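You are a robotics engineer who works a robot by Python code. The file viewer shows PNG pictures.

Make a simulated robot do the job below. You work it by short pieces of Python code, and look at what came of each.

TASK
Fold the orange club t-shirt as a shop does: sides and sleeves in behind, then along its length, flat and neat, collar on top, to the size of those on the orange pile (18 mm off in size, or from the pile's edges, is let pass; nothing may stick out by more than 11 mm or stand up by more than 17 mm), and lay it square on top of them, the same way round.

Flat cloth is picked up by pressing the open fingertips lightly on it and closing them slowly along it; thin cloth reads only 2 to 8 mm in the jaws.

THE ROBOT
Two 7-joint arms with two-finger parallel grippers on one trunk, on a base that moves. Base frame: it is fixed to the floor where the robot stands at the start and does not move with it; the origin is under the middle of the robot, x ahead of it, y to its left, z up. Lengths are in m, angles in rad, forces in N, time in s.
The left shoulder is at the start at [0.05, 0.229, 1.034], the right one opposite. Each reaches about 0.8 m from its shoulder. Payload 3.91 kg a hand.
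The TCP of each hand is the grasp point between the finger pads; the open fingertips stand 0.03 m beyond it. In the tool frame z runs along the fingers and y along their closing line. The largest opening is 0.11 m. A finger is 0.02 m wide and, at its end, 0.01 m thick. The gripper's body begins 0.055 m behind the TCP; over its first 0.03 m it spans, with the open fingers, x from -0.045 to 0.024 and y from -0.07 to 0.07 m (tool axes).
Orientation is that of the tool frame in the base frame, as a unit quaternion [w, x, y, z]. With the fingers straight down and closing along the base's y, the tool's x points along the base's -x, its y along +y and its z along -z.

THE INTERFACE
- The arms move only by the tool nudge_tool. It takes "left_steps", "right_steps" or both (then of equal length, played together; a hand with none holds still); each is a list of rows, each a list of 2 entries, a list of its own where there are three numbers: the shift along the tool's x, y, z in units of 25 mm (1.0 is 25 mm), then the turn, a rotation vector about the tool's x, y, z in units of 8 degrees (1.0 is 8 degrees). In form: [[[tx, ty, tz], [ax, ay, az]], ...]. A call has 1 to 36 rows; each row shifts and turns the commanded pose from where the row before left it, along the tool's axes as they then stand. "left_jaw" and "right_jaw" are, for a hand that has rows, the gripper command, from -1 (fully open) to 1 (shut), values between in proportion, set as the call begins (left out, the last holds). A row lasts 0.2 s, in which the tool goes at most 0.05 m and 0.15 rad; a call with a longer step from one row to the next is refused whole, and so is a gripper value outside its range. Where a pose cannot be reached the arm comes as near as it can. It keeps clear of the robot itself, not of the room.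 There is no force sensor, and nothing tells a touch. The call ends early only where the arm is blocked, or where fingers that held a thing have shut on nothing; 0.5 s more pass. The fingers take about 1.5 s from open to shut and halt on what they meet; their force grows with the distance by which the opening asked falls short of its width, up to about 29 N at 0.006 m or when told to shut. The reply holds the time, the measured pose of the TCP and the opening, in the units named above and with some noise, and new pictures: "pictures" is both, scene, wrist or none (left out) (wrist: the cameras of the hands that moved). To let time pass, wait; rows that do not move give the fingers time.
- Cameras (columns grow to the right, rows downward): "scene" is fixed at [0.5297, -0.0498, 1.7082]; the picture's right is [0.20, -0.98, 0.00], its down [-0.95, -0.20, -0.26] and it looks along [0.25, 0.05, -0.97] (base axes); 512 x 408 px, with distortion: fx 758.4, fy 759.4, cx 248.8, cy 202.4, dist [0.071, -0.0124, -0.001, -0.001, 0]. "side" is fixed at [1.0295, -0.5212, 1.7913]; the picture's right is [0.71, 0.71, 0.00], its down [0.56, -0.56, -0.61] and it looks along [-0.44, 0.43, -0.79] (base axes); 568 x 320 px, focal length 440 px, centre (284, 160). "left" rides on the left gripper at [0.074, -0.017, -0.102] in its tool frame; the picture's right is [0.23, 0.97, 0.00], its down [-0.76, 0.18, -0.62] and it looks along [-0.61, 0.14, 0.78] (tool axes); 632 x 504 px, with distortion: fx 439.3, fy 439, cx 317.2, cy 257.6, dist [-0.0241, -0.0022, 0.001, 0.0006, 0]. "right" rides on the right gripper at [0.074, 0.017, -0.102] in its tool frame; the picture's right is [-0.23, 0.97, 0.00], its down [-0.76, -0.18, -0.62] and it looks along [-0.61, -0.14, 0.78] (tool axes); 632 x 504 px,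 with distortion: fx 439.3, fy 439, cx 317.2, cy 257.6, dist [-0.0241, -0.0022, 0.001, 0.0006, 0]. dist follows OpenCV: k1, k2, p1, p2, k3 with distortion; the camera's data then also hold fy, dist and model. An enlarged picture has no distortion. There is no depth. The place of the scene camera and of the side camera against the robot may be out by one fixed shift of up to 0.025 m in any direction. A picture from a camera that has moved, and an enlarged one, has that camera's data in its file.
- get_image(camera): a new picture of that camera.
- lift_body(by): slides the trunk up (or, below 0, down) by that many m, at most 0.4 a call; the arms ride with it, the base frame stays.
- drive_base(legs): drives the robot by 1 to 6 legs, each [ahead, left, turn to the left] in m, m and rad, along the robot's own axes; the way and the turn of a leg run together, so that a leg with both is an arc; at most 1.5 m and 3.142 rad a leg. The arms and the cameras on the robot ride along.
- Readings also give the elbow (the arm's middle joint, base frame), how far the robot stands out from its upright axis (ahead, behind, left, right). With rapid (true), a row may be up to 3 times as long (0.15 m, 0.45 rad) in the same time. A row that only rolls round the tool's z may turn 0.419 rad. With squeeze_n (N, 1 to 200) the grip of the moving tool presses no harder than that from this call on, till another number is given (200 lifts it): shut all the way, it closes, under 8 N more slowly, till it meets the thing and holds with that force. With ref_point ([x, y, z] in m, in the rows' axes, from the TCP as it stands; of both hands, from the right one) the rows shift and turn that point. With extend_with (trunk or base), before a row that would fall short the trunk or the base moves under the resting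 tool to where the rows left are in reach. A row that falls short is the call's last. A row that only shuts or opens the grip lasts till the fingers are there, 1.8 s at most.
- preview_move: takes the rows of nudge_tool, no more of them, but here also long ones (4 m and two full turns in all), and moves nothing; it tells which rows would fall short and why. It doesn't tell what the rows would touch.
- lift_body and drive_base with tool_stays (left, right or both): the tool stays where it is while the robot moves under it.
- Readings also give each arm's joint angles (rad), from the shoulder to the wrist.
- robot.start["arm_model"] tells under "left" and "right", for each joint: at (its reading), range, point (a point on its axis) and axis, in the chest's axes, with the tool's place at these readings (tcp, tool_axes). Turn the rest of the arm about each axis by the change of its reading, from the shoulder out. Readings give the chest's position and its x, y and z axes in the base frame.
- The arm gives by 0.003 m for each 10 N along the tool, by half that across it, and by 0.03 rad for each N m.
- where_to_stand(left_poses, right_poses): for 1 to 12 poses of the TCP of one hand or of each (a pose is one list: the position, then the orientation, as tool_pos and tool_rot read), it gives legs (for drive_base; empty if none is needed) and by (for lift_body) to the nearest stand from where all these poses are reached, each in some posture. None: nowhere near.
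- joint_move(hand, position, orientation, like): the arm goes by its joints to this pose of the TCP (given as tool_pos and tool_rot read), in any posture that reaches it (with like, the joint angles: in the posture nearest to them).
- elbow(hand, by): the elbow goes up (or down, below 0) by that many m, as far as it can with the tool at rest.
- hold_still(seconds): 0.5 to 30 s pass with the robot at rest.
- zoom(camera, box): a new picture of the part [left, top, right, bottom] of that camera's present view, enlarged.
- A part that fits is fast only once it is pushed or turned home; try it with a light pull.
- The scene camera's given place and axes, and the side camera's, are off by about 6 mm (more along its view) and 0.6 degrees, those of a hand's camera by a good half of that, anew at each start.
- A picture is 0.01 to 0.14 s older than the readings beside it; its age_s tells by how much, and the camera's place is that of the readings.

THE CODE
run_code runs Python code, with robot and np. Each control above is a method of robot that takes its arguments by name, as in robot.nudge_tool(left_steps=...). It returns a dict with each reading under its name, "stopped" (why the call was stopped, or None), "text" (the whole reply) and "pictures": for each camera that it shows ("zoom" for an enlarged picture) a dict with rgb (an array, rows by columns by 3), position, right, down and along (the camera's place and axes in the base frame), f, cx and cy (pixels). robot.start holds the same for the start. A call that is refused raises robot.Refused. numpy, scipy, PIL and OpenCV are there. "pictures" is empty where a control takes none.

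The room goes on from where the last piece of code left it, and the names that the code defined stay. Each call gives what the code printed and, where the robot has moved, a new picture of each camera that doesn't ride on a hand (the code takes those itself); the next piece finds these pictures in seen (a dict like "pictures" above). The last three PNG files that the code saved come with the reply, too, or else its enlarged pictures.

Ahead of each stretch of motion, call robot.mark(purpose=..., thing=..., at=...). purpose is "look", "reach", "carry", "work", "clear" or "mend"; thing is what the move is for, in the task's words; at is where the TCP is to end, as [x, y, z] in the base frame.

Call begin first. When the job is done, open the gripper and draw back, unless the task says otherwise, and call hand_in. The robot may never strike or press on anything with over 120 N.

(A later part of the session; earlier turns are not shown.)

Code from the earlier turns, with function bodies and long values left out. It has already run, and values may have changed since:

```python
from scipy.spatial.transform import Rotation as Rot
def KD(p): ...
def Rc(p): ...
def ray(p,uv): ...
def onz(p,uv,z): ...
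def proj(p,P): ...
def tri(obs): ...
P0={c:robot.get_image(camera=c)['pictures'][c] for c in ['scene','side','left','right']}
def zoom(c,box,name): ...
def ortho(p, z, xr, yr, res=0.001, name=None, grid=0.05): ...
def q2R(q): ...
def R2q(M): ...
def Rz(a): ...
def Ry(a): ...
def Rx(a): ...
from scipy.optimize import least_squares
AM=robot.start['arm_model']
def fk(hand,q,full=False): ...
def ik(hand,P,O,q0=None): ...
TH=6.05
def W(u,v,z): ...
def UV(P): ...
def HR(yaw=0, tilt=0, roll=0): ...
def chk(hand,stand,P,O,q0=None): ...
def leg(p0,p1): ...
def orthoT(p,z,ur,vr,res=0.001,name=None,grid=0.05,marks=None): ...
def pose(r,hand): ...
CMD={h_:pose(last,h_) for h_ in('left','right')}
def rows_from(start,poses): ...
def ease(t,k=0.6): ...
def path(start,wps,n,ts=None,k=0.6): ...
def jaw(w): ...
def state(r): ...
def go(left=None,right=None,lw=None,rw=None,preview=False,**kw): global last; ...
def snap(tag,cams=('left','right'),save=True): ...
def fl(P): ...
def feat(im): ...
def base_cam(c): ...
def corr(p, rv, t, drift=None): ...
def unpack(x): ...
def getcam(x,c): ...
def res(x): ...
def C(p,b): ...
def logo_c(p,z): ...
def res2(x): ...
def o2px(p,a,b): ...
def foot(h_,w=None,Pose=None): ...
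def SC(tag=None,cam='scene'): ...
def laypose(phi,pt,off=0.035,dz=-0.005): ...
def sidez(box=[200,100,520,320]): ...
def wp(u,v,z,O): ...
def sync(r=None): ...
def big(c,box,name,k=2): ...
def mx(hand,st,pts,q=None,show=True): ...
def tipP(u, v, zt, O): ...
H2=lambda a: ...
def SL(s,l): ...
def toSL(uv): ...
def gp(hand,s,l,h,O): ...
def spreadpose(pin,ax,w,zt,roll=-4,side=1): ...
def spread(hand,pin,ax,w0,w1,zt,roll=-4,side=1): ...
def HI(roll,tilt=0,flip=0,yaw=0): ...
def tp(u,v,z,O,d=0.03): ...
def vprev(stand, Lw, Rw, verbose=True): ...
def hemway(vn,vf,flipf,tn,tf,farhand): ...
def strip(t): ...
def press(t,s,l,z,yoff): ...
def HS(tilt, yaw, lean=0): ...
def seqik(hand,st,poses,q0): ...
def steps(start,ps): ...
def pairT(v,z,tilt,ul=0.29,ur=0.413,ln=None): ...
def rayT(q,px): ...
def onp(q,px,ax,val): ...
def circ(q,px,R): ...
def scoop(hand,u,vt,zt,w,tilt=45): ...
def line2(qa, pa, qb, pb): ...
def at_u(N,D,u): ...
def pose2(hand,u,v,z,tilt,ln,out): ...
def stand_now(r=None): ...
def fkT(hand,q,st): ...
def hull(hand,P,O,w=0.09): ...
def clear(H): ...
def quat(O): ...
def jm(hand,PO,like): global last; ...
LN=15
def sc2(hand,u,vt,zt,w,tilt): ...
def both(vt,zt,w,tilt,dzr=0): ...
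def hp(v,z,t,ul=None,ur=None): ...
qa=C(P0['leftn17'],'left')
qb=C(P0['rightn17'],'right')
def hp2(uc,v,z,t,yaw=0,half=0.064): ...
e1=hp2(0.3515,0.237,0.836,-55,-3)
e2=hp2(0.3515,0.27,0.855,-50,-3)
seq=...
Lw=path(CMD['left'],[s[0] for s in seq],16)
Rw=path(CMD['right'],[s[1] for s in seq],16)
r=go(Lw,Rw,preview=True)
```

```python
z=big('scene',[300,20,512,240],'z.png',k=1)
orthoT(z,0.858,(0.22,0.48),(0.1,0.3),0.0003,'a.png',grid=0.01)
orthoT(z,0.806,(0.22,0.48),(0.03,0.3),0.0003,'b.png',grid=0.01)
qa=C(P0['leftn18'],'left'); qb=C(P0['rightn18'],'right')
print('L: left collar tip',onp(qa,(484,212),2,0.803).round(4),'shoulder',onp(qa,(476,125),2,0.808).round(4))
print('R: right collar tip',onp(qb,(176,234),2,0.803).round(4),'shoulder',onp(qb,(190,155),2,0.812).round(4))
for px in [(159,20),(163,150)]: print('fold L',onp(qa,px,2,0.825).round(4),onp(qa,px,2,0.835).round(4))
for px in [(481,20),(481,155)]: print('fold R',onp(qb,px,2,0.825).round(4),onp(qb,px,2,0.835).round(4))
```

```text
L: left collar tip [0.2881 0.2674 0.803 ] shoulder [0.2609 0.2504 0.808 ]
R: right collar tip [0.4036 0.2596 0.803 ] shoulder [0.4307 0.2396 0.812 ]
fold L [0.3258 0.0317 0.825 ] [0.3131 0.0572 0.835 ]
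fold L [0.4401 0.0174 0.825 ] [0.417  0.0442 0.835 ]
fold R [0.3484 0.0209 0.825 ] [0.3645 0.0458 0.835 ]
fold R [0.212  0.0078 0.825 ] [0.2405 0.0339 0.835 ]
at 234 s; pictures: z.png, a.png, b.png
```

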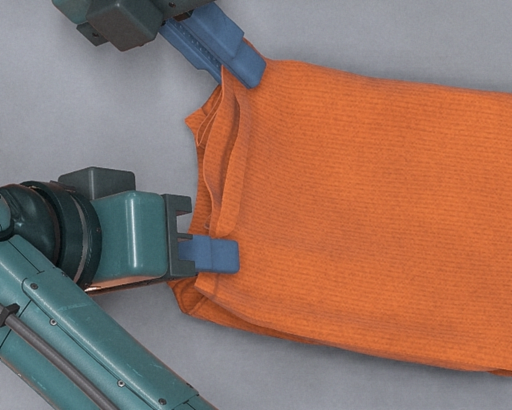

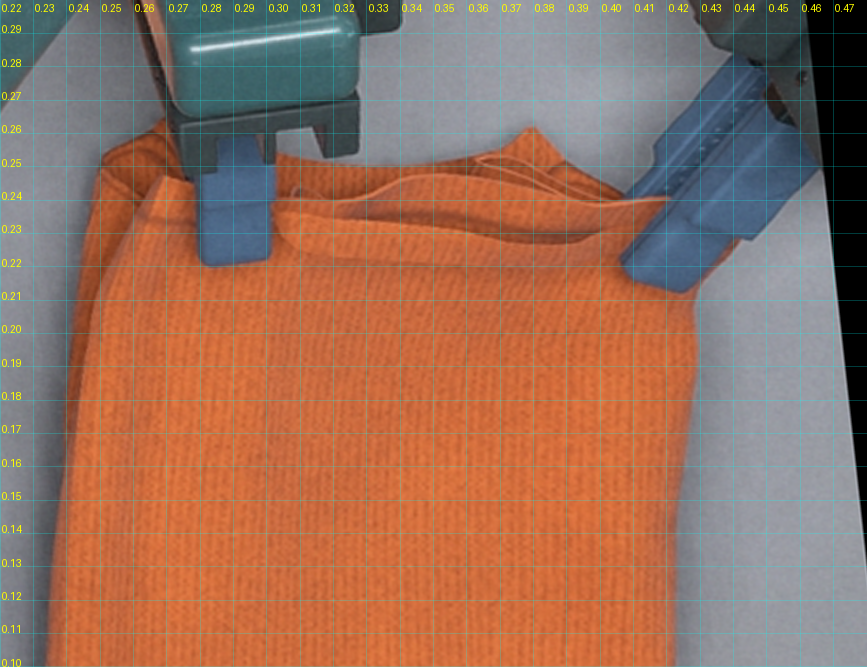

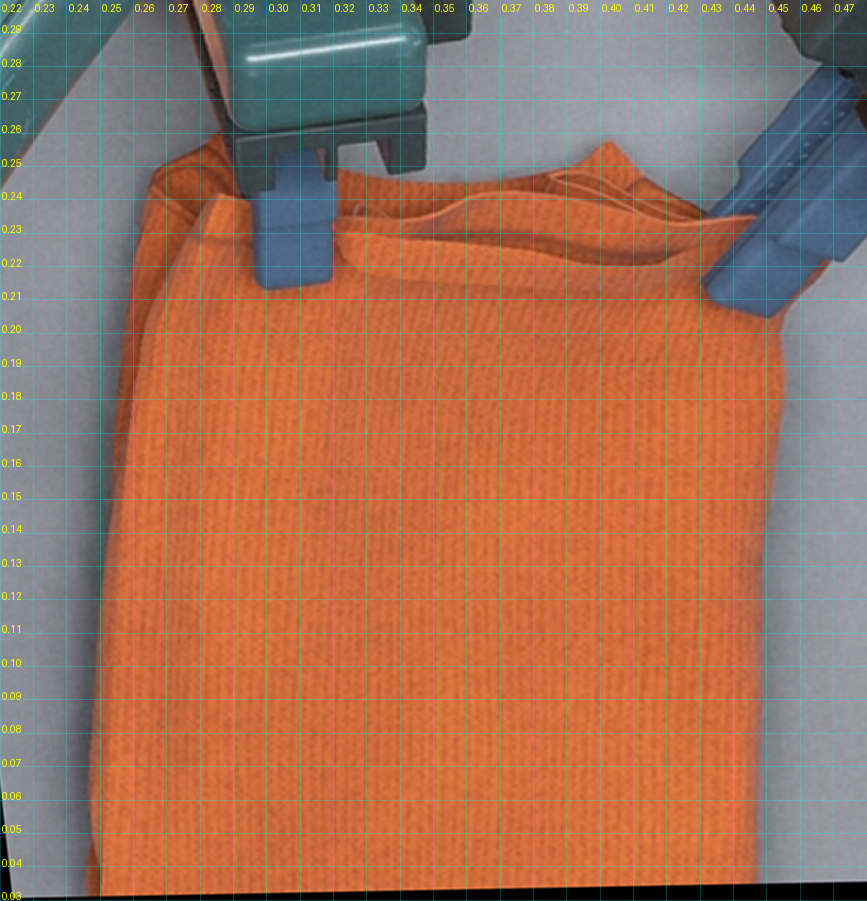

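```python
e1=hp2(0.3475,0.2305,0.838,-55,-3)
Lw=path(CMD['left'],[e1[0]],3); Rw=path(CMD['right'],[e1[1]],3)
r=go(Lw,Rw,preview=True)
if 'every row' in r['text']:
    go(Lw,Rw)
    robot.mark(purpose='clear',thing='hem of the orange club t-shirt',at=[float(x) for x in hp2(0.3475,0.262,0.845,-50,-3)[0][0]])
    e2=hp2(0.3475,0.232,0.841,-55,-3); e3=hp2(0.3475,0.262,0.843,-52,-3)
    Lw=[e2[0],e2[0]]+path(e2[0],[e3[0]],4); Rw=[e2[1],e2[1]]+path(e2[1],[e3[1]],4)
    r=go(Lw,Rw,preview=True)
    if 'every row' in r['text']:
        go(Lw,Rw,lw=0.02,rw=0.02)
    snap('n19'); z=big('scene',[300,20,512,240],'z.png',k=1); orthoT(z,0.82,(0.22,0.48),(0.03,0.3),0.0003,'b.png',grid=0.01)
```

```text
every row is in reach
left uvz [0.279  0.2571 0.8538] err mm [ 1.9 -0.8 -0.8] rot 0.2 w 0.0042 q [ 1.34  0.19 -1.58  0.75  2.21 -2.   -0.8 ]
right uvz [0.4218 0.2504 0.8541] err mm [ 1.4 -0.  -0.5] rot 0.3 w 0.0044 q [ 1.25  0.2  -1.37  0.82  2.09 -1.99 -0.64]
t 234.7 stopped None chest [ 0.3545 -0.1987  1.095 ]
["left joints allow a turn about the tool's z of: [2.094, -4.014]", "right joints allow a turn about the tool's z of: [3.84, -2.269]"]
every row is in reach
left uvz [0.2787 0.2877 0.8606] err mm [ 1.6 -0.8 -0.2] rot 0.1 w 0.0202 q [ 1.46  0.02 -2.04  0.44  2.55 -2.01 -1.04]
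right uvz [0.4222 0.2806 0.861 ] err mm [ 1.9 -0.5  0.2] rot 0.4 w 0.0204 q [ 1.34  0.1  -1.48  0.59  2.12 -2.   -0.79]
t 237.7 stopped None chest [ 0.3545 -0.1987  1.0952]
["left joints allow a turn about the tool's z of: [1.92, -4.014]", "right joints allow a turn about the tool's z of: [3.84, -2.094]"]
at 238 s; pictures: scene, side, right.png, z.png, b.png
```

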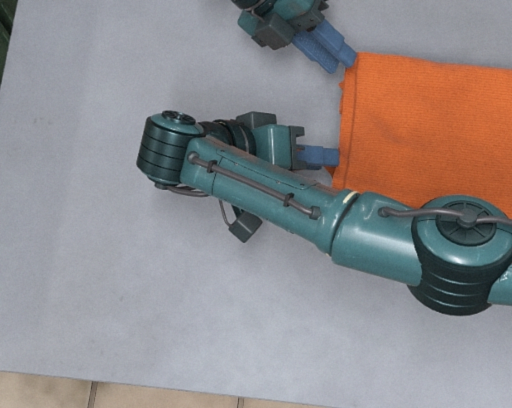

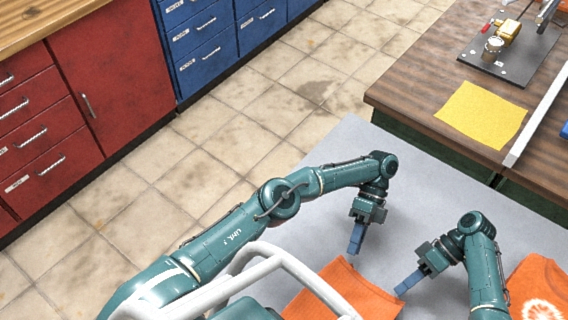

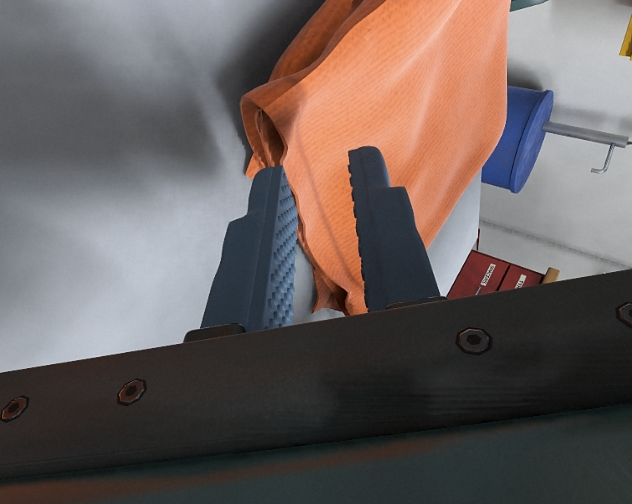

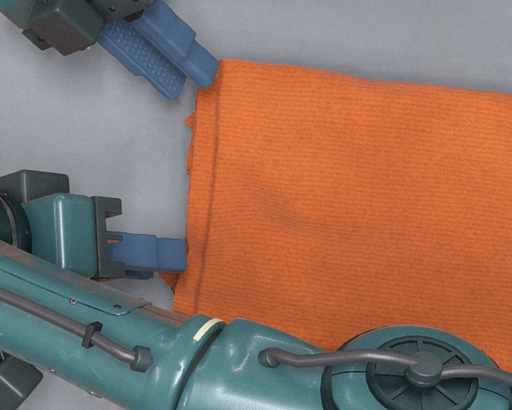

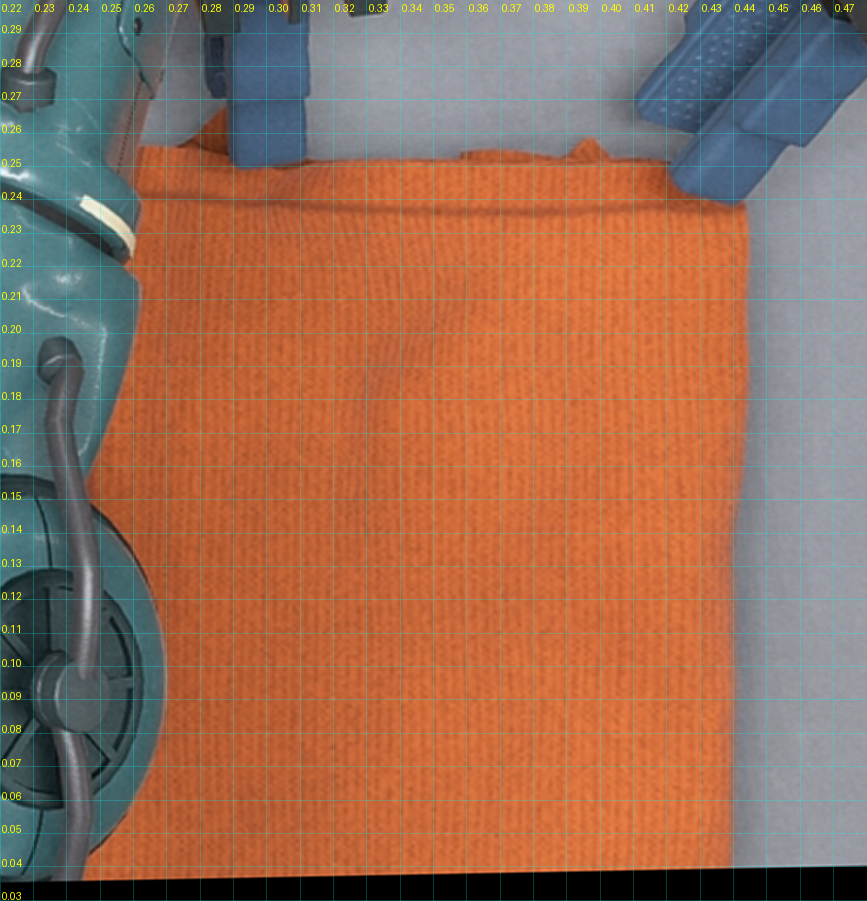

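```python
snap('n19',('left',))
zs=big('side',[270,230,430,320],'zs.png',k=2)
zr=big('right',[220,0,520,330],'zr.png',k=1)
```

```text
at 238 s; pictures: left.png, zs.png, zr.png
```

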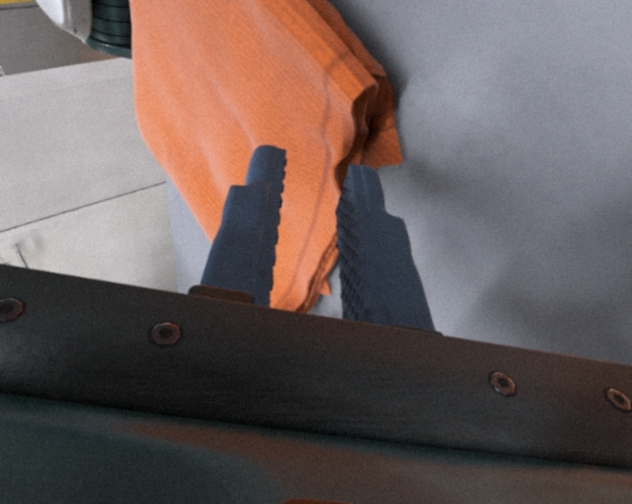

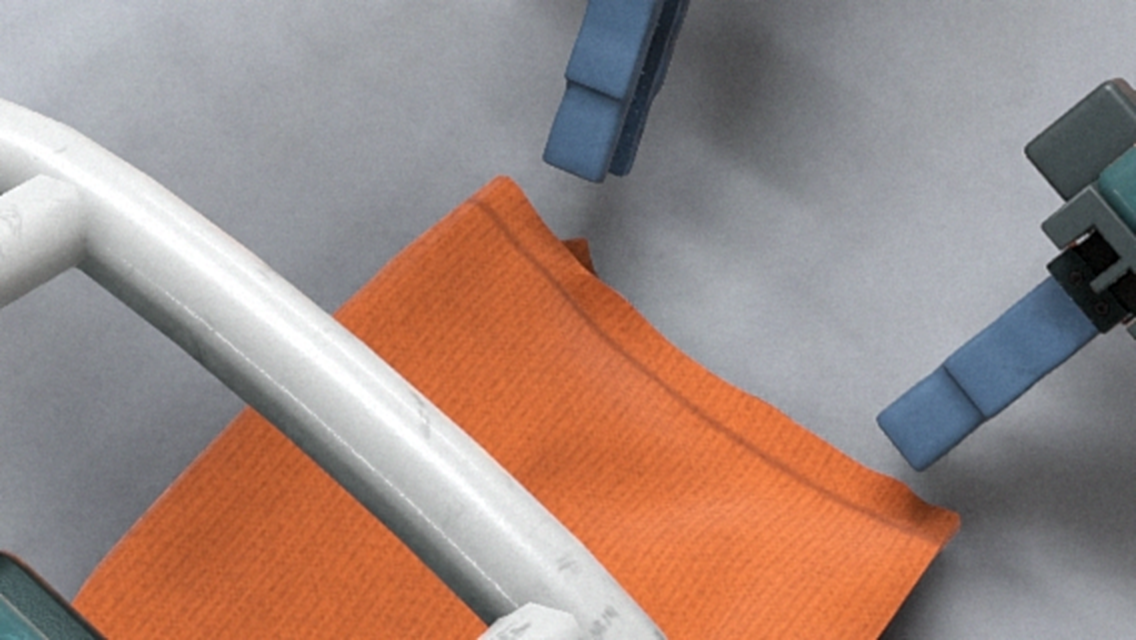

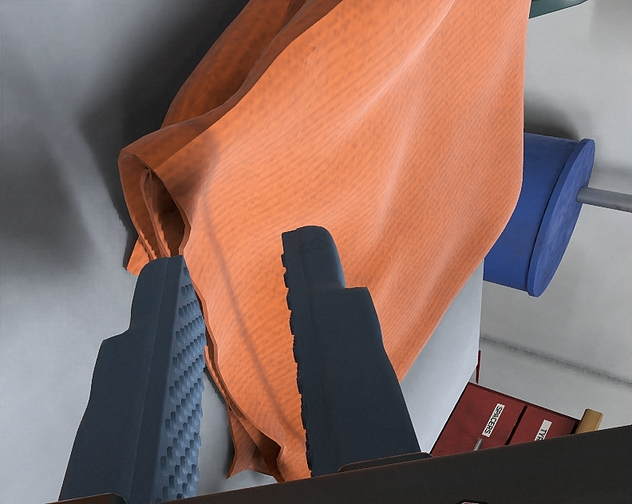

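```python
def RP(u,v,z,tilt,psi=0,side=1,lean=0):
    # right hand, side=1: camera toward +u (outward) at psi=0; side=-1: inward
    O=Rz(psi)@HS(tilt,90*side,lean); return tp(u,v,z,O)
def ikm(hand,st,P,O,q0,w=0.003,m=0.12):
    u,v,hd,zc=st; Cc=W(u,v,zc); Rb=Rz(TH+90+hd); Pp=Rb.T@(P-Cc); Op=Rb.T@O
    rg=np.array(AM[hand]['range']); q0=np.array(q0)
    def f(q):
        p,o=fk(hand,q); return np.r_[(p-Pp),0.3*Rot.from_matrix(o@Op.T).as_rotvec(),w*(q-q0)]
    s=least_squares(f,np.clip(q0,rg[:,0]+m+.01,rg[:,1]-m-.01),bounds=(rg[:,0]+m,rg[:,1]-m))
    return s.x,float(np.linalg.norm(s.fun[:6]))
def runseq(hand,items,q,show=True):
    es=[]
    for st,(P,O) in items:
        q,e=ikm(hand,st,P,O,q); es.append(e)
        if show:
            _,_,pts=fkT(hand,q,st); print('  ',UV(P).round(2),round(e,3),q.round(2),'elbow',UV(pts[3]).round(2))
    return q,max(es)
sA=(0.28,-0.40,-0.65,1.095); sD=(0.52,-0.19,-0.65,1.095)
for side,j7 in ((1,0.3),(-1,-2.8),(-1,2.8)):
    print('pick side',side,j7)
    q0=np.array([0.83,0.68,-1.8,2.04,-0.92,-1.3,j7])
    it=[(sA,RP(0.343,v,z,t,-2.5,side)) for v,z,t in ((-0.007,0.803,90),(0.0,0.85,60),(0.04,0.93,35),(0.09,1.02,15),(0.12,1.10,0))]
    runseq('right',it,q0)
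for side,j7 in ((1,-0.3),(-1,-2.8),(-1,2.6)):
    print('lay side',side,j7)
    q0=np.array([1.6,0.4,-1.2,1.3,1.7,-1.7,j7])
    it=[(sD,RP(0.673+(v-0.291)*0.158,v,z,t,-9,side)) for v,z,t in ((0.3,1.12,0),(0.51,1.10,28),(0.45,1.02,35),(0.38,0.94,52),(0.33,0.878,78))]
    runseq('right',it,q0)
```

```text
pick side 1 0.3
   [ 0.34 -0.04  0.8 ] 0.0 [ 0.6   0.45 -1.78  2.   -1.05 -1.76  0.12] elbow [ 0.63 -0.19  0.86]
   [ 0.34 -0.03  0.86] 0.0 [ 0.69  0.43 -1.42  2.34 -0.31 -1.89 -0.22] elbow [ 0.62 -0.17  0.87]
   [0.34 0.02 0.95] 0.0 [ 1.32  0.44 -1.28  2.18  0.85 -1.89 -0.03] elbow [ 0.63 -0.07  1.03]
   [0.34 0.08 1.05] 0.0 [ 1.62  0.36 -1.2   1.65  1.39 -1.89 -0.31] elbow [ 0.6  -0.06  1.12]
   [0.34 0.12 1.13] 0.0 [ 1.99  0.19 -1.52  1.04  1.87 -1.89 -0.63] elbow [ 0.55 -0.07  1.22]
pick side -1 -2.8
   [ 0.34 -0.04  0.8 ] 0.008 [ 0.8   0.4  -1.99  1.99 -0.9  -1.89 -2.88] elbow [ 0.62 -0.15  0.88]
   [ 0.34 -0.03  0.86] 0.0 [ 1.52  0.27 -2.1   2.34  0.3  -1.89 -2.5 ] elbow [ 0.58 -0.05  1.07]
   [0.34 0.02 0.95] 0.0 [ 1.91  0.44 -1.84  2.18  1.15 -1.43 -2.88] elbow [ 0.63 -0.08  1.19]
   [0.34 0.08 1.05] 0.107 [ 2.09  0.38 -1.78  1.97  1.57 -1.41 -2.88] elbow [ 0.61 -0.09  1.24]
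   [0.34 0.12 1.13] 0.167 [ 1.81  0.32 -1.23  1.69  1.74 -1.89 -2.88] elbow [ 0.59 -0.06  1.17]
pick side -1 2.8
   [ 0.34 -0.04  0.8 ] 0.017 [-0.4   0.08 -0.71  2.05 -1.56 -0.71  2.88] elbow [ 0.52 -0.46  0.8 ]
   [ 0.34 -0.03  0.86] 0.0 [-0.2  -0.08 -0.74  2.34 -0.78 -1.32  2.05] elbow [ 0.47 -0.4   0.79]
   [0.34 0.02 0.95] 0.052 [ 0.28 -0.28 -0.51  2.21 -0.46 -1.89  1.82] elbow [ 0.42 -0.25  0.82]
   [0.34 0.08 1.05] 0.155 [ 0.91 -0.28 -0.28  1.49 -0.07 -1.89  1.96] elbow [ 0.42 -0.11  0.93]
   [0.34 0.12 1.13] 0.0 [ 1.99  0.19 -1.51  1.04  1.87 -1.89  2.51] elbow [ 0.55 -0.07  1.22]
lay side 1 -0.3
   [0.67 0.3  1.15] 0.0 [ 2.1   0.48 -1.62  1.29  1.98 -1.89 -0.55] elbow [0.88 0.1  1.24]
   [0.71 0.5  1.13] 0.0 [ 1.99  0.22 -1.78  0.68  1.64 -1.41 -0.97] elbow [0.8  0.14 1.22]
   [0.7  0.43 1.04] 0.0 [ 1.97  0.53 -1.85  1.44  1.38 -1.25 -0.47] elbow [0.89 0.11 1.2 ]
   [0.68 0.36 0.96] 0.0 [ 1.81  0.68 -1.92  2.    0.72 -1.3   0.11] elbow [0.93 0.1  1.15]
   [0.67 0.3  0.88] 0.0 [ 1.53  0.57 -2.17  2.14 -0.1  -1.69  0.53] elbow [0.91 0.12 1.07]
lay side -1 -2.8
   [0.67 0.3  1.15] 0.154 [ 1.89  0.54 -1.26  1.81  1.87 -1.89 -2.88] elbow [0.9  0.12 1.19]
   [0.71 0.5  1.13] 0.173 [ 2.36  0.32 -2.45  1.64  1.3  -0.78 -2.88] elbow [0.84 0.08 1.3 ]
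   [0.7  0.43 1.04] 0.092 [ 2.33  0.35 -2.45  1.77  1.23 -0.82 -2.88] elbow [0.85 0.08 1.29]
   [0.68 0.36 0.96] 0.0 [ 2.23  0.42 -2.45  2.    0.85 -0.98 -2.68] elbow [0.87 0.09 1.26]
   [0.67 0.3  0.88] 0.0 [ 1.76  0.38 -2.45  2.14  0.09 -1.69 -2.31] elbow [0.86 0.15 1.14]
lay side -1 2.6
   [0.67 0.3  1.15] 0.0 [ 2.1   0.48 -1.62  1.29  1.98 -1.89  2.59] elbow [0.88 0.1  1.24]
   [0.71 0.5  1.13] 0.0 [ 1.99  0.22 -1.78  0.68  1.64 -1.41  2.17] elbow [0.8  0.14 1.22]
   [0.7  0.43 1.04] 0.0 [ 1.97  0.53 -1.85  1.44  1.38 -1.24  2.67] elbow [0.89 0.11 1.2 ]
   [0.68 0.36 0.96] 0.0 [ 1.24  0.68 -1.25  2.    0.49 -1.56  2.88] elbow [0.93 0.1  1.02]
   [0.67 0.3  0.88] 0.0 [ 0.53  0.62 -1.07  2.14 -0.54 -1.41  2.88] elbow [ 0.92 -0.    0.87]
at 238 s; pictures: none, as the robot has not moved
```

```python
def VP(hand,u,v,ztip,yaw=0,tilt=0):
    # upright hand, fingers in a row along v, camera outward
    return tp(u,v,ztip,Rz(yaw)@HS(tilt,270 if hand=='left' else -270,0))
robot.mark(purpose='work',thing='orange club t-shirt (pat the folds flat)',at=[float(x) for x in VP('left',0.271,0.195,0.806)[0]])
m=hp2(0.349,0.262,0.878,-34,-3,0.072)
Lw=path(CMD['left'],[m[0],VP('left',0.271,0.195,0.865,-5)],10); Rw=path(CMD['right'],[m[1],VP('right',0.428,0.19,0.865,-1)],10)
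print(steps(CMD['left'],Lw))
r=go(Lw,Rw,preview=True)
if 'every row' in r['text']:
    go(Lw,Rw,lw=0.055,rw=0.055); snap('n20')
    zs=big('side',[270,230,430,320],'zs.png',k=2); P0['zs20']=zs
```

```text
(np.float64(0.018), 0.128)
every row is in reach
left uvz [0.2725 0.1945 0.8943] err mm [ 1.5 -0.5 -0.7] rot 0.3 w 0.0551 q [ 2.09  0.4  -2.2   1.97  1.9  -1.04 -0.32]
right uvz [0.4298 0.1898 0.8953] err mm [ 1.8 -0.2  0.3] rot 0.2 w 0.0554 q [ 1.56  0.52 -1.6   1.96  1.55 -1.55 -0.12]
t 240.1 stopped None chest [ 0.3546 -0.1985  1.0956]
["left joints allow a turn about the tool's z of: [2.618, -3.491]", "right joints allow a turn about the tool's z of: [3.142, -2.793]"]
at 240 s; pictures: scene, side, left.png, right.png, zs.png
```

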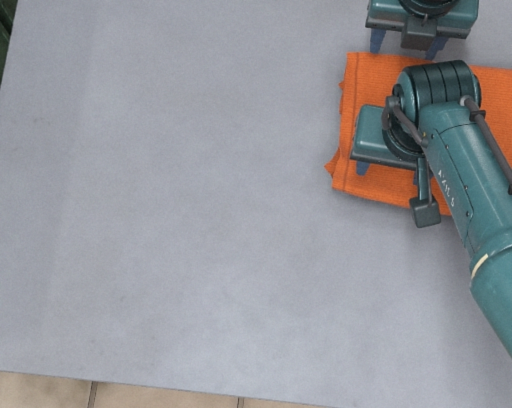

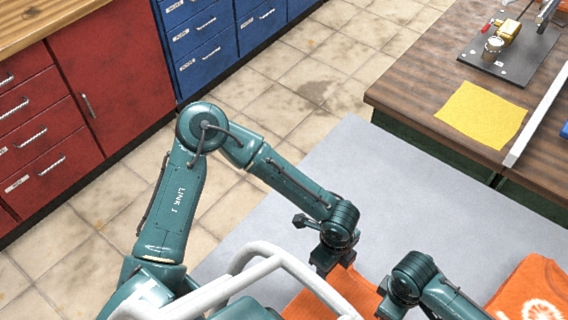

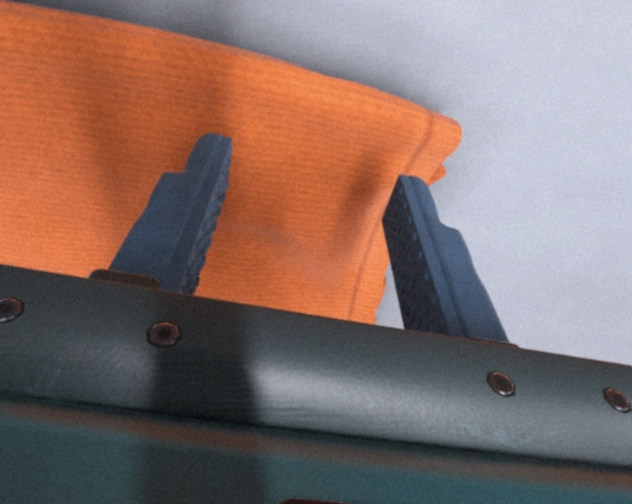

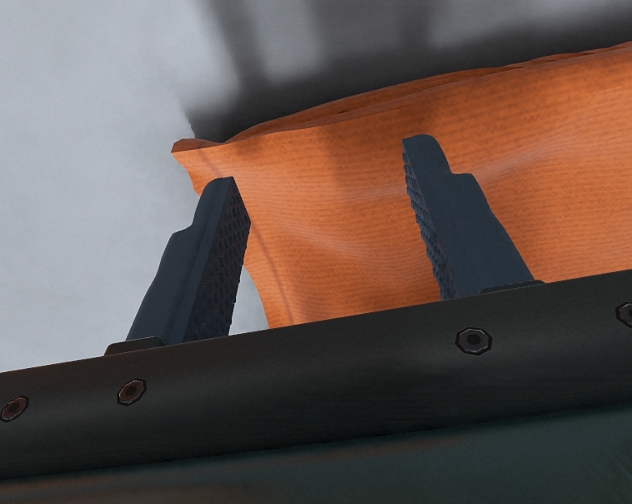

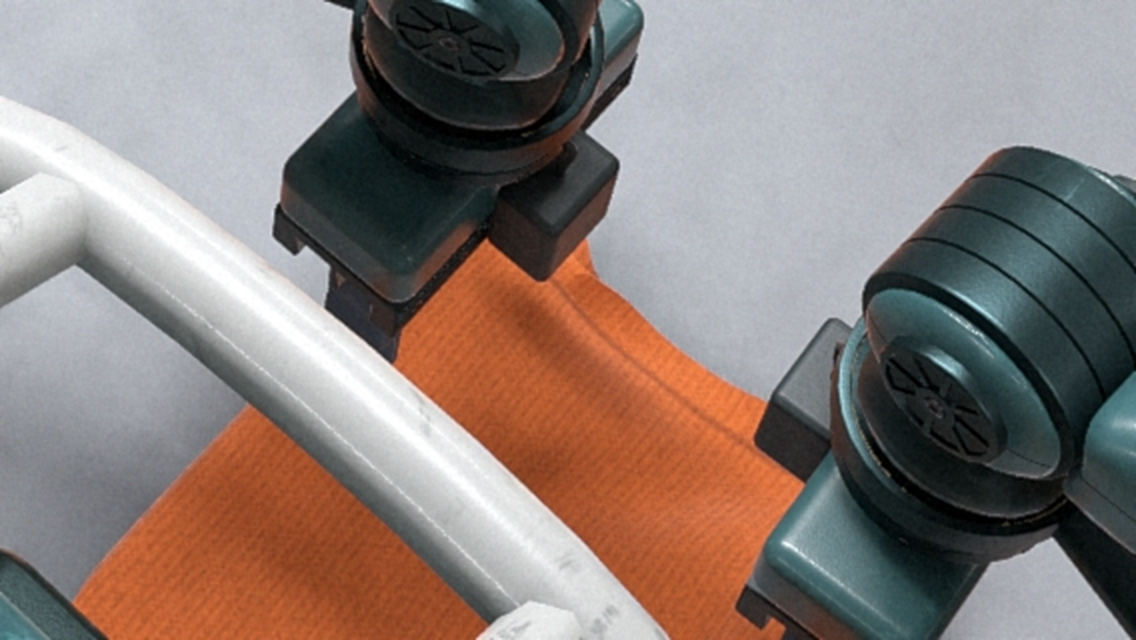

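```python
qa=C(P0['leftn20'],'left'); qb=C(P0['rightn20'],'right'); s=SC('n20')
X,e=tri([(qa,(459,124)),(s,(333,187))]); print('L corner',UV(X).round(4),e)
X,e=tri([(qb,(172,152)),(s,(349,53))]); print('R corner',UV(X).round(4),e)
X,e=tri([(qa,(459,124)),(zs,(505/2,177/2))]); print('L corner/side',UV(X).round(4),e)
X,e=tri([(qb,(172,152)),(zs,(959/2,517/2))]); print('R corner/side',UV(X).round(4),e)
for px in [(430,112),(320,75),(200,40),(100,17),(0,2)]: print('L edge',onp(qa,px,2,0.825).round(4),onp(qa,px,2,0.81).round(4))
for px in [(224,143),(300,112),(400,85),(500,67),(630,42)]: print('R edge',onp(qb,px,2,0.825).round(4),onp(qb,px,2,0.81).round(4))
```

```text
L corner [0.2613 0.2547 0.8221] [0.0006, 0.0006]
R corner [0.4388 0.2507 0.8265] [0.0019, 0.0019]
L corner/side [0.2648 0.2608 0.8109] [0.0016, 0.0016]
R corner/side [0.4439 0.2457 0.8374] [0.0016, 0.0016]
L edge [0.2565 0.2404 0.825 ] [0.2614 0.245  0.81  ]
L edge [0.2487 0.1946 0.825 ] [0.2529 0.1953 0.81  ]
L edge [0.2426 0.1494 0.825 ] [0.2462 0.1462 0.81  ]
L edge [0.2396 0.1141 0.825 ] [0.243  0.1079 0.81  ]
L edge [0.2391 0.0796 0.825 ] [0.2425 0.0704 0.81  ]
R edge [0.4373 0.2302 0.825 ] [0.4317 0.2352 0.81  ]
R edge [0.442  0.1958 0.825 ] [0.4367 0.1978 0.81  ]
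R edge [0.4425 0.1556 0.825 ] [0.4373 0.1541 0.81  ]
R edge [0.4399 0.1181 0.825 ] [0.4345 0.1133 0.81  ]
R edge [0.4376 0.0711 0.825 ] [0.432  0.0623 0.81  ]
at 240 s; pictures: none, as the robot has not moved
```

```python
Lw=path(CMD['left'],[VP('left',0.2665,0.195,0.805,-6)],6); Rw=path(CMD['right'],[VP('right',0.429,0.19,0.807,1)],6)
go(Lw,Rw); snap('n21')
```

```text
left uvz [0.2682 0.1942 0.8364] err mm [ 1.7 -0.8  1.4] rot 0.3 w 0.055 q [ 1.92  0.42 -2.21  1.95  1.71 -1.01 -0.27]
right uvz [0.4309 0.1897 0.8387] err mm [ 1.9 -0.3  1.7] rot 0.1 w 0.0553 q [ 1.48  0.51 -1.69  1.93  1.44 -1.45 -0.17]
t 241.8 stopped None chest [ 0.3546 -0.1993  1.0954]
["left joints allow a turn about the tool's z of: [2.618, -3.316]", "right joints allow a turn about the tool's z of: [3.142, -2.793]"]
at 243 s; pictures: scene, side, left.png, right.png
```

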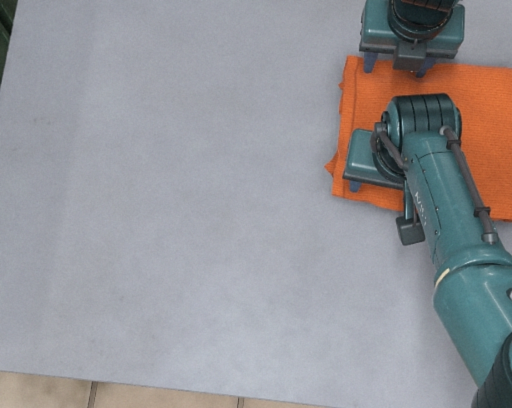

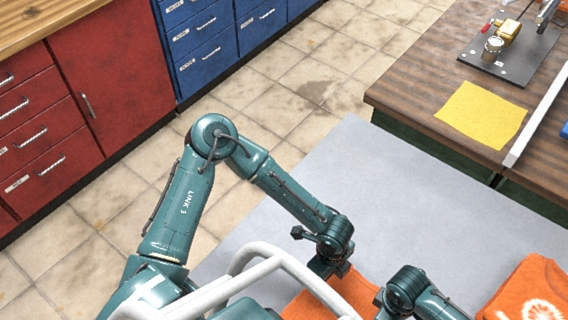

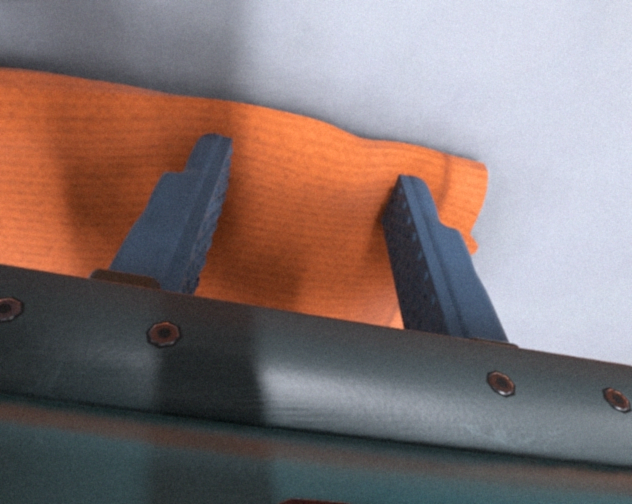

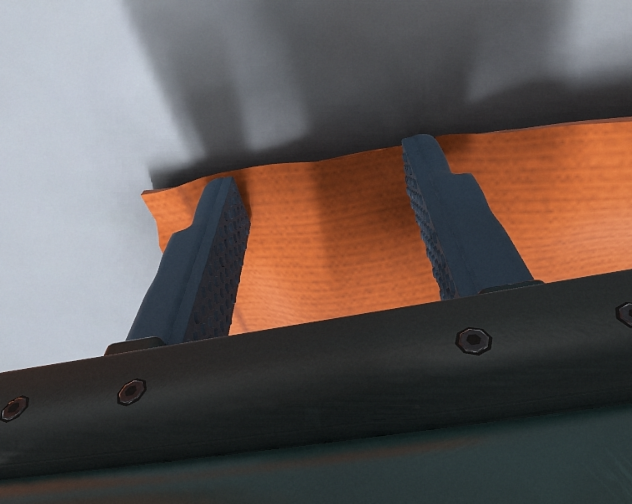

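```python
l0=CMD['left']; r0=CMD['right']
Lw=path(l0,[VP('left',0.2665,0.19,0.845,-6),VP('left',0.26,0.13,0.862,-4),VP('left',0.255,0.072,0.858,-2)],9); Rw=path(r0,[VP('right',0.429,0.185,0.847,1),VP('right',0.425,0.125,0.864,0),VP('right',0.422,0.066,0.860,-2)],9)
r=go(Lw,Rw,preview=True)
if 'every row' in r['text']:
    go(Lw,Rw); snap('n22')
    zs=big('side',[270,230,430,320],'zs.png',k=2); P0['zs22']=zs
```

```text
every row is in reach
left uvz [0.2555 0.071  0.8881] err mm [ 0.5 -1.   0.1] rot 0.5 w 0.0551 q [ 2.12  0.48 -2.16  2.42  1.68 -1.01  0.17]
right uvz [0.4234 0.0651 0.8899] err mm [ 1.4 -0.9 -0.1] rot 0.4 w 0.0554 q [ 1.54  0.49 -1.61  2.36  1.51 -1.55  0.32]
t 245.9 stopped None chest [ 0.3547 -0.1984  1.0961]
["left joints allow a turn about the tool's z of: [3.142, -3.142]", "right joints allow a turn about the tool's z of: [2.618, -3.316]"]
at 246 s; pictures: scene, side, left.png, right.png, zs.png
```

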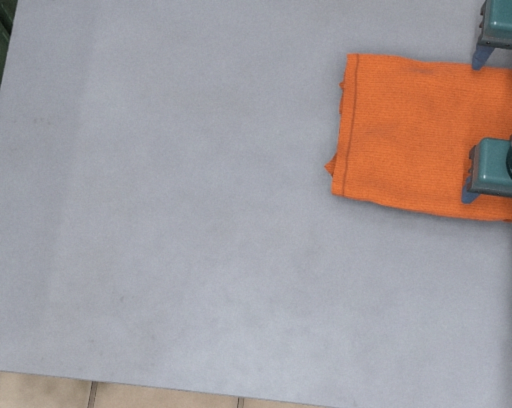

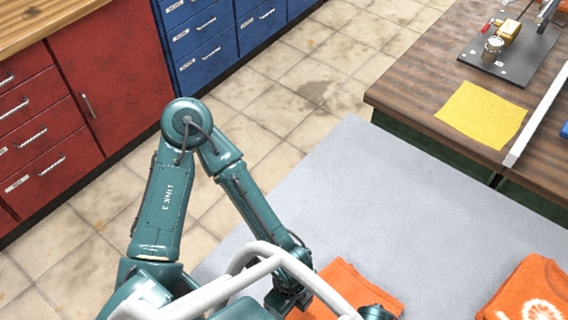

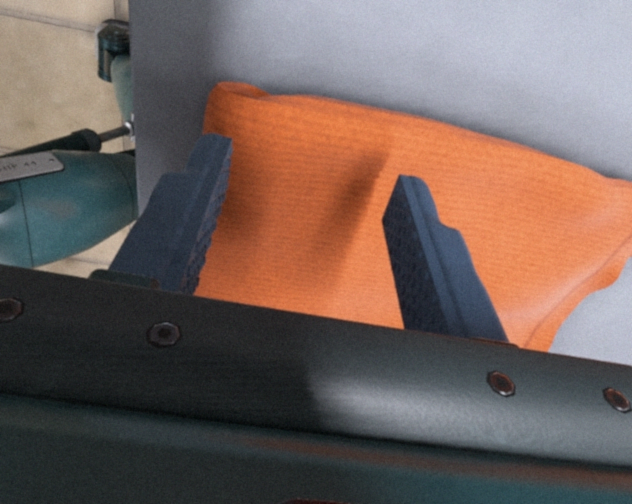

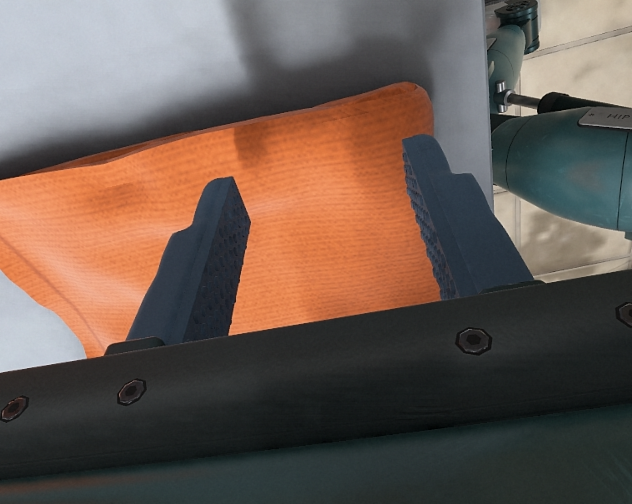

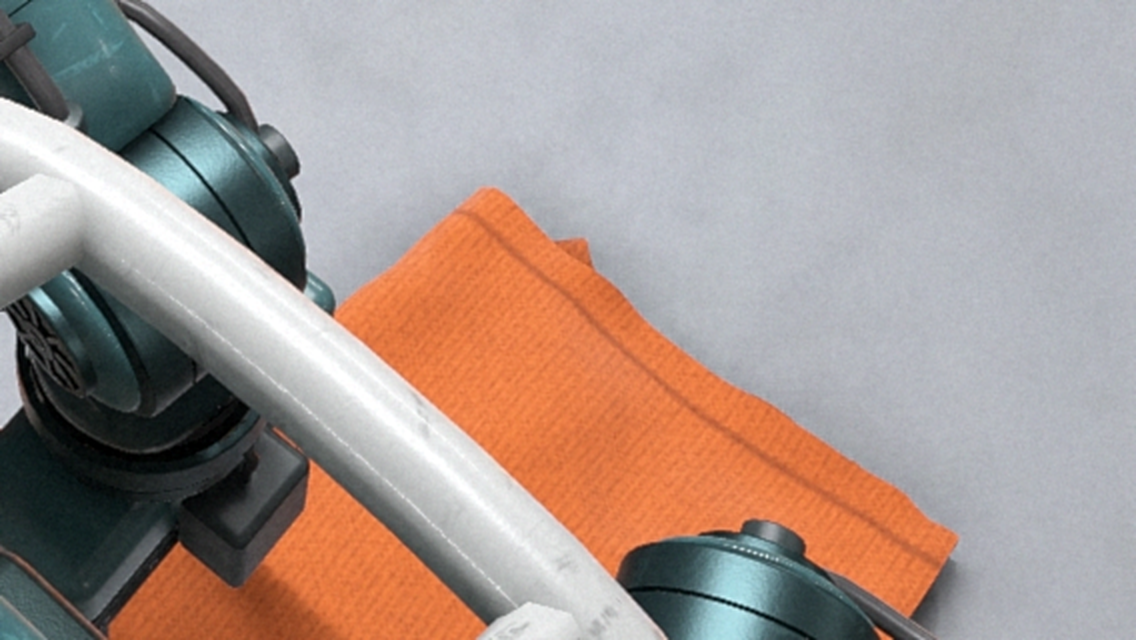

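```python
qa=C(P0['leftn22'],'left'); qb=C(P0['rightn22'],'right'); s=SC('n22')
X,e=tri([(s,(332,193)),(zs,(487/2,187/2))]); print('L corner',UV(X).round(4),e)
X,e=tri([(s,(348,54)),(zs,(957/2,535/2))]); print('R corner',UV(X).round(4),e)
X,e=tri([(s,(333,187)),(zs,(505/2,177/2))]); print('L corner before',UV(X).round(4),e)
X,e=tri([(s,(349,53)),(zs,(959/2,517/2))]); print('R corner before',UV(X).round(4),e)
orthoT(qa,0.818,(0.2,0.42),(-0.03,0.28),0.0005,'a.png',grid=0.02); orthoT(qb,0.82,(0.26,0.48),(-0.03,0.28),0.0005,'b.png',grid=0.02)
print(onp(qa,(134,100),2,0.799),onp(qb,(488,100),2,0.801))
```

```text
L corner [0.26   0.2554 0.8078] [0.0022, 0.0022]
R corner [0.4451 0.2496 0.8105] [0.0013, 0.0013]
L corner before [0.2647 0.2563 0.8201] [0.0028, 0.0028]
R corner before [0.4423 0.2499 0.8207] [0.0021, 0.0021]
[ 0.26388031 -0.00739735  0.799     ] [ 0.41248456 -0.00676541  0.801     ]
at 246 s; pictures: a.png, b.png
```

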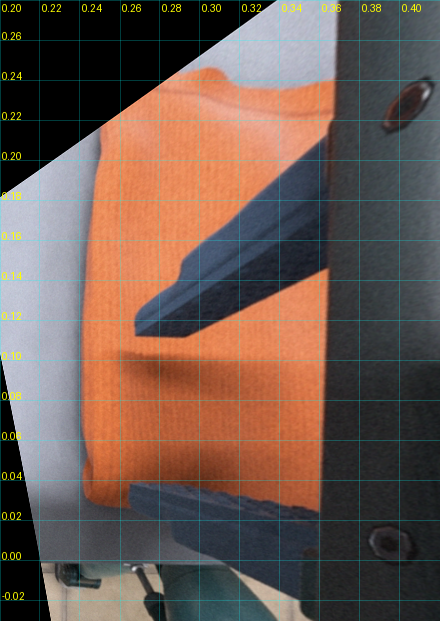

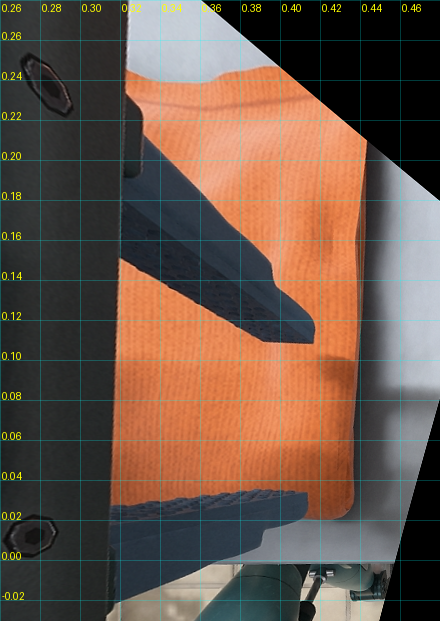

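```python
Lw=path(CMD['left'],[VP('left',0.2555,0.070,0.8055,-2)],5); Rw=path(CMD['right'],[VP('right',0.420,0.0645,0.8075,-2)],5)
go(Lw,Rw); snap('n23')
sA=(0.26,-0.41,-0.65,1.095)
q0=np.array([0.83,0.68,-1.8,2.04,-0.92,-1.3,-2.8])
for sA in ((0.26,-0.41,-0.65,1.095),(0.22,-0.43,-0.65,1.095),(0.30,-0.43,-0.65,1.095)):
  for ln in (0,-8):
    print(sA,ln)
    it=[(sA,RP(0.339,v,z,t,-2.5,-1,ln)) for v,z,t in ((-0.012,0.82,90),(-0.012,0.803,90),(-0.01,0.85,62),(0.02,0.93,42),(0.05,1.02,33),(0.06,1.09,30))]
    runseq('right',it,q0)
```

```text
left uvz [0.2569 0.0684 0.8374] err mm [ 1.4 -1.6  1.9] rot 0.0 w 0.055 q [ 1.99  0.41 -2.25  2.39  1.48 -0.96  0.28]
right uvz [0.4211 0.0643 0.8405] err mm [ 1.1 -0.2  3. ] rot 0.4 w 0.0554 q [ 1.46  0.48 -1.74  2.33  1.34 -1.48  0.32]
t 247.2 stopped None chest [ 0.3546 -0.1988  1.0966]
["left joints allow a turn about the tool's z of: [3.316, -2.793]", "right joints allow a turn about the tool's z of: [2.793, -3.316]"]
(0.26, -0.41, -0.65, 1.095) 0
   [ 0.34 -0.04  0.82] 0.009 [ 0.85  0.46 -2.    2.07 -0.88 -1.89 -2.88] elbow [ 0.61 -0.15  0.9 ]
   [ 0.34 -0.04  0.8 ] 0.001 [ 0.81  0.45 -2.    2.02 -0.9  -1.89 -2.88] elbow [ 0.61 -0.16  0.89]
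   [ 0.34 -0.04  0.86] 0.008 [ 1.17  0.49 -1.86  2.37 -0.04 -1.89 -2.88] elbow [ 0.62 -0.11  0.98]
   [ 0.34 -0.    0.95] 0.0 [ 1.69  0.52 -1.69  2.31  0.9  -1.65 -2.88] elbow [ 0.63 -0.09  1.13]
   [0.34 0.03 1.05] 0.034 [ 2.59  0.26 -2.28  2.15  1.57 -0.89 -2.88] elbow [ 0.56 -0.19  1.35]
   [0.34 0.05 1.12] 0.081 [ 2.4   0.41 -1.92  2.09  1.57 -1.29 -2.88] elbow [ 0.6  -0.16  1.31]
(0.26, -0.41, -0.65, 1.095) -8
   [ 0.34 -0.04  0.82] 0.0 [ 0.87  0.55 -2.03  2.13 -0.93 -1.76 -2.88] elbow [ 0.64 -0.16  0.91]
   [ 0.34 -0.04  0.8 ] 0.0 [ 0.85  0.53 -2.04  2.07 -0.95 -1.75 -2.84] elbow [ 0.63 -0.16  0.91]
   [ 0.34 -0.04  0.86] 0.011 [ 1.18  0.56 -1.89  2.39 -0.11 -1.73 -2.88] elbow [ 0.64 -0.11  0.98]
   [ 0.34 -0.    0.95] 0.0 [ 1.78  0.63 -1.79  2.37  0.87 -1.42 -2.88] elbow [ 0.66 -0.11  1.15]
   [0.34 0.03 1.04] 0.032 [ 2.71  0.26 -2.45  2.2   1.53 -0.6  -2.88] elbow [ 0.56 -0.22  1.36]
   [0.34 0.04 1.12] 0.082 [ 2.64  0.39 -2.21  2.16  1.57 -0.87 -2.88] elbow [ 0.6  -0.21  1.35]
(0.22, -0.43, -0.65, 1.095) 0
   [ 0.34 -0.04  0.82] 0.0 [ 0.83  0.61 -1.94  2.11 -0.91 -1.78 -2.88] elbow [ 0.61 -0.19  0.91]
   [ 0.34 -0.04  0.8 ] 0.0 [ 0.81  0.59 -1.95  2.05 -0.92 -1.77 -2.84] elbow [ 0.61 -0.2   0.91]
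   [ 0.34 -0.04  0.86] 0.003 [ 1.22  0.63 -1.88  2.39 -0.04 -1.78 -2.88] elbow [ 0.62 -0.14  1.  ]
   [ 0.34 -0.    0.95] 0.0 [ 1.93  0.63 -1.94  2.32  0.94 -1.4  -2.88] elbow [ 0.62 -0.14  1.18]
   [0.34 0.03 1.05] 0.045 [ 2.65  0.28 -2.45  2.18  1.49 -0.76 -2.88] elbow [ 0.53 -0.23  1.35]
   [0.34 0.05 1.12] 0.095 [ 2.75  0.29 -2.42  2.16  1.57 -0.78 -2.88] elbow [ 0.53 -0.25  1.37]
(0.22, -0.43, -0.65, 1.095) -8
   [ 0.34 -0.04  0.82] 0.0 [ 0.74  0.74 -1.84  2.15 -1.01 -1.54 -2.88] elbow [ 0.65 -0.22  0.91]
   [ 0.34 -0.04  0.8 ] 0.0 [ 0.72  0.72 -1.85  2.09 -1.03 -1.53 -2.84] elbow [ 0.64 -0.23  0.91]
   [ 0.34 -0.04  0.86] 0.015 [ 1.23  0.74 -1.91  2.39 -0.12 -1.55 -2.88] elbow [ 0.65 -0.16  1.01]
   [ 0.34 -0.    0.95] 0.0 [ 2.04  0.72 -2.07  2.36  0.89 -1.16 -2.88] elbow [ 0.64 -0.16  1.2 ]
   [0.34 0.03 1.04] 0.046 [ 2.63  0.4  -2.45  2.21  1.39 -0.69 -2.88] elbow [ 0.56 -0.23  1.34]
   [0.34 0.04 1.12] 0.094 [ 2.75  0.37 -2.45  2.19  1.5  -0.66 -2.88] elbow [ 0.55 -0.26  1.36]
(0.3, -0.43, -0.65, 1.095) 0
   [ 0.34 -0.04  0.82] 0.009 [ 0.89  0.32 -1.98  1.96 -0.78 -1.89 -2.88] elbow [ 0.61 -0.16  0.9 ]
   [ 0.34 -0.04  0.8 ] 0.001 [ 0.85  0.31 -1.97  1.91 -0.81 -1.89 -2.88] elbow [ 0.61 -0.16  0.89]
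   [ 0.34 -0.04  0.86] 0.0 [ 1.42  0.25 -2.01  2.24  0.23 -1.89 -2.62] elbow [ 0.59 -0.08  1.04]
   [ 0.34 -0.    0.95] 0.0 [ 1.7   0.38 -1.69  2.16  0.92 -1.63 -2.88] elbow [ 0.63 -0.09  1.13]
   [0.34 0.03 1.05] 0.037 [ 2.48  0.19 -2.19  2.02  1.57 -0.97 -2.88] elbow [ 0.58 -0.19  1.33]
   [0.34 0.05 1.12] 0.082 [ 2.37  0.3  -1.91  1.97  1.57 -1.27 -2.88] elbow [ 0.6  -0.17  1.31]
(0.3, -0.43, -0.65, 1.095) -8
   [ 0.34 -0.04  0.82] 0.0 [ 0.92  0.4  -2.01  2.03 -0.83 -1.77 -2.88] elbow [ 0.64 -0.16  0.91]
   [ 0.34 -0.04  0.8 ] 0.0 [ 0.89  0.39 -2.03  1.97 -0.84 -1.76 -2.84] elbow [ 0.63 -0.16  0.9 ]
   [ 0.34 -0.04  0.86] 0.0 [ 1.21  0.44 -1.85  2.31 -0.03 -1.74 -2.88] elbow [ 0.65 -0.12  0.99]
   [ 0.34 -0.    0.95] 0.0 [ 1.75  0.48 -1.75  2.23  0.89 -1.43 -2.88] elbow [ 0.66 -0.1   1.14]
   [0.34 0.03 1.04] 0.034 [ 2.61  0.18 -2.36  2.08  1.57 -0.65 -2.88] elbow [ 0.57 -0.22  1.35]
   [0.34 0.04 1.12] 0.081 [ 2.53  0.32 -2.1   2.04  1.57 -0.95 -2.88] elbow [ 0.61 -0.2   1.33]
at 247 s; pictures: scene, side, left.png, right.png
```

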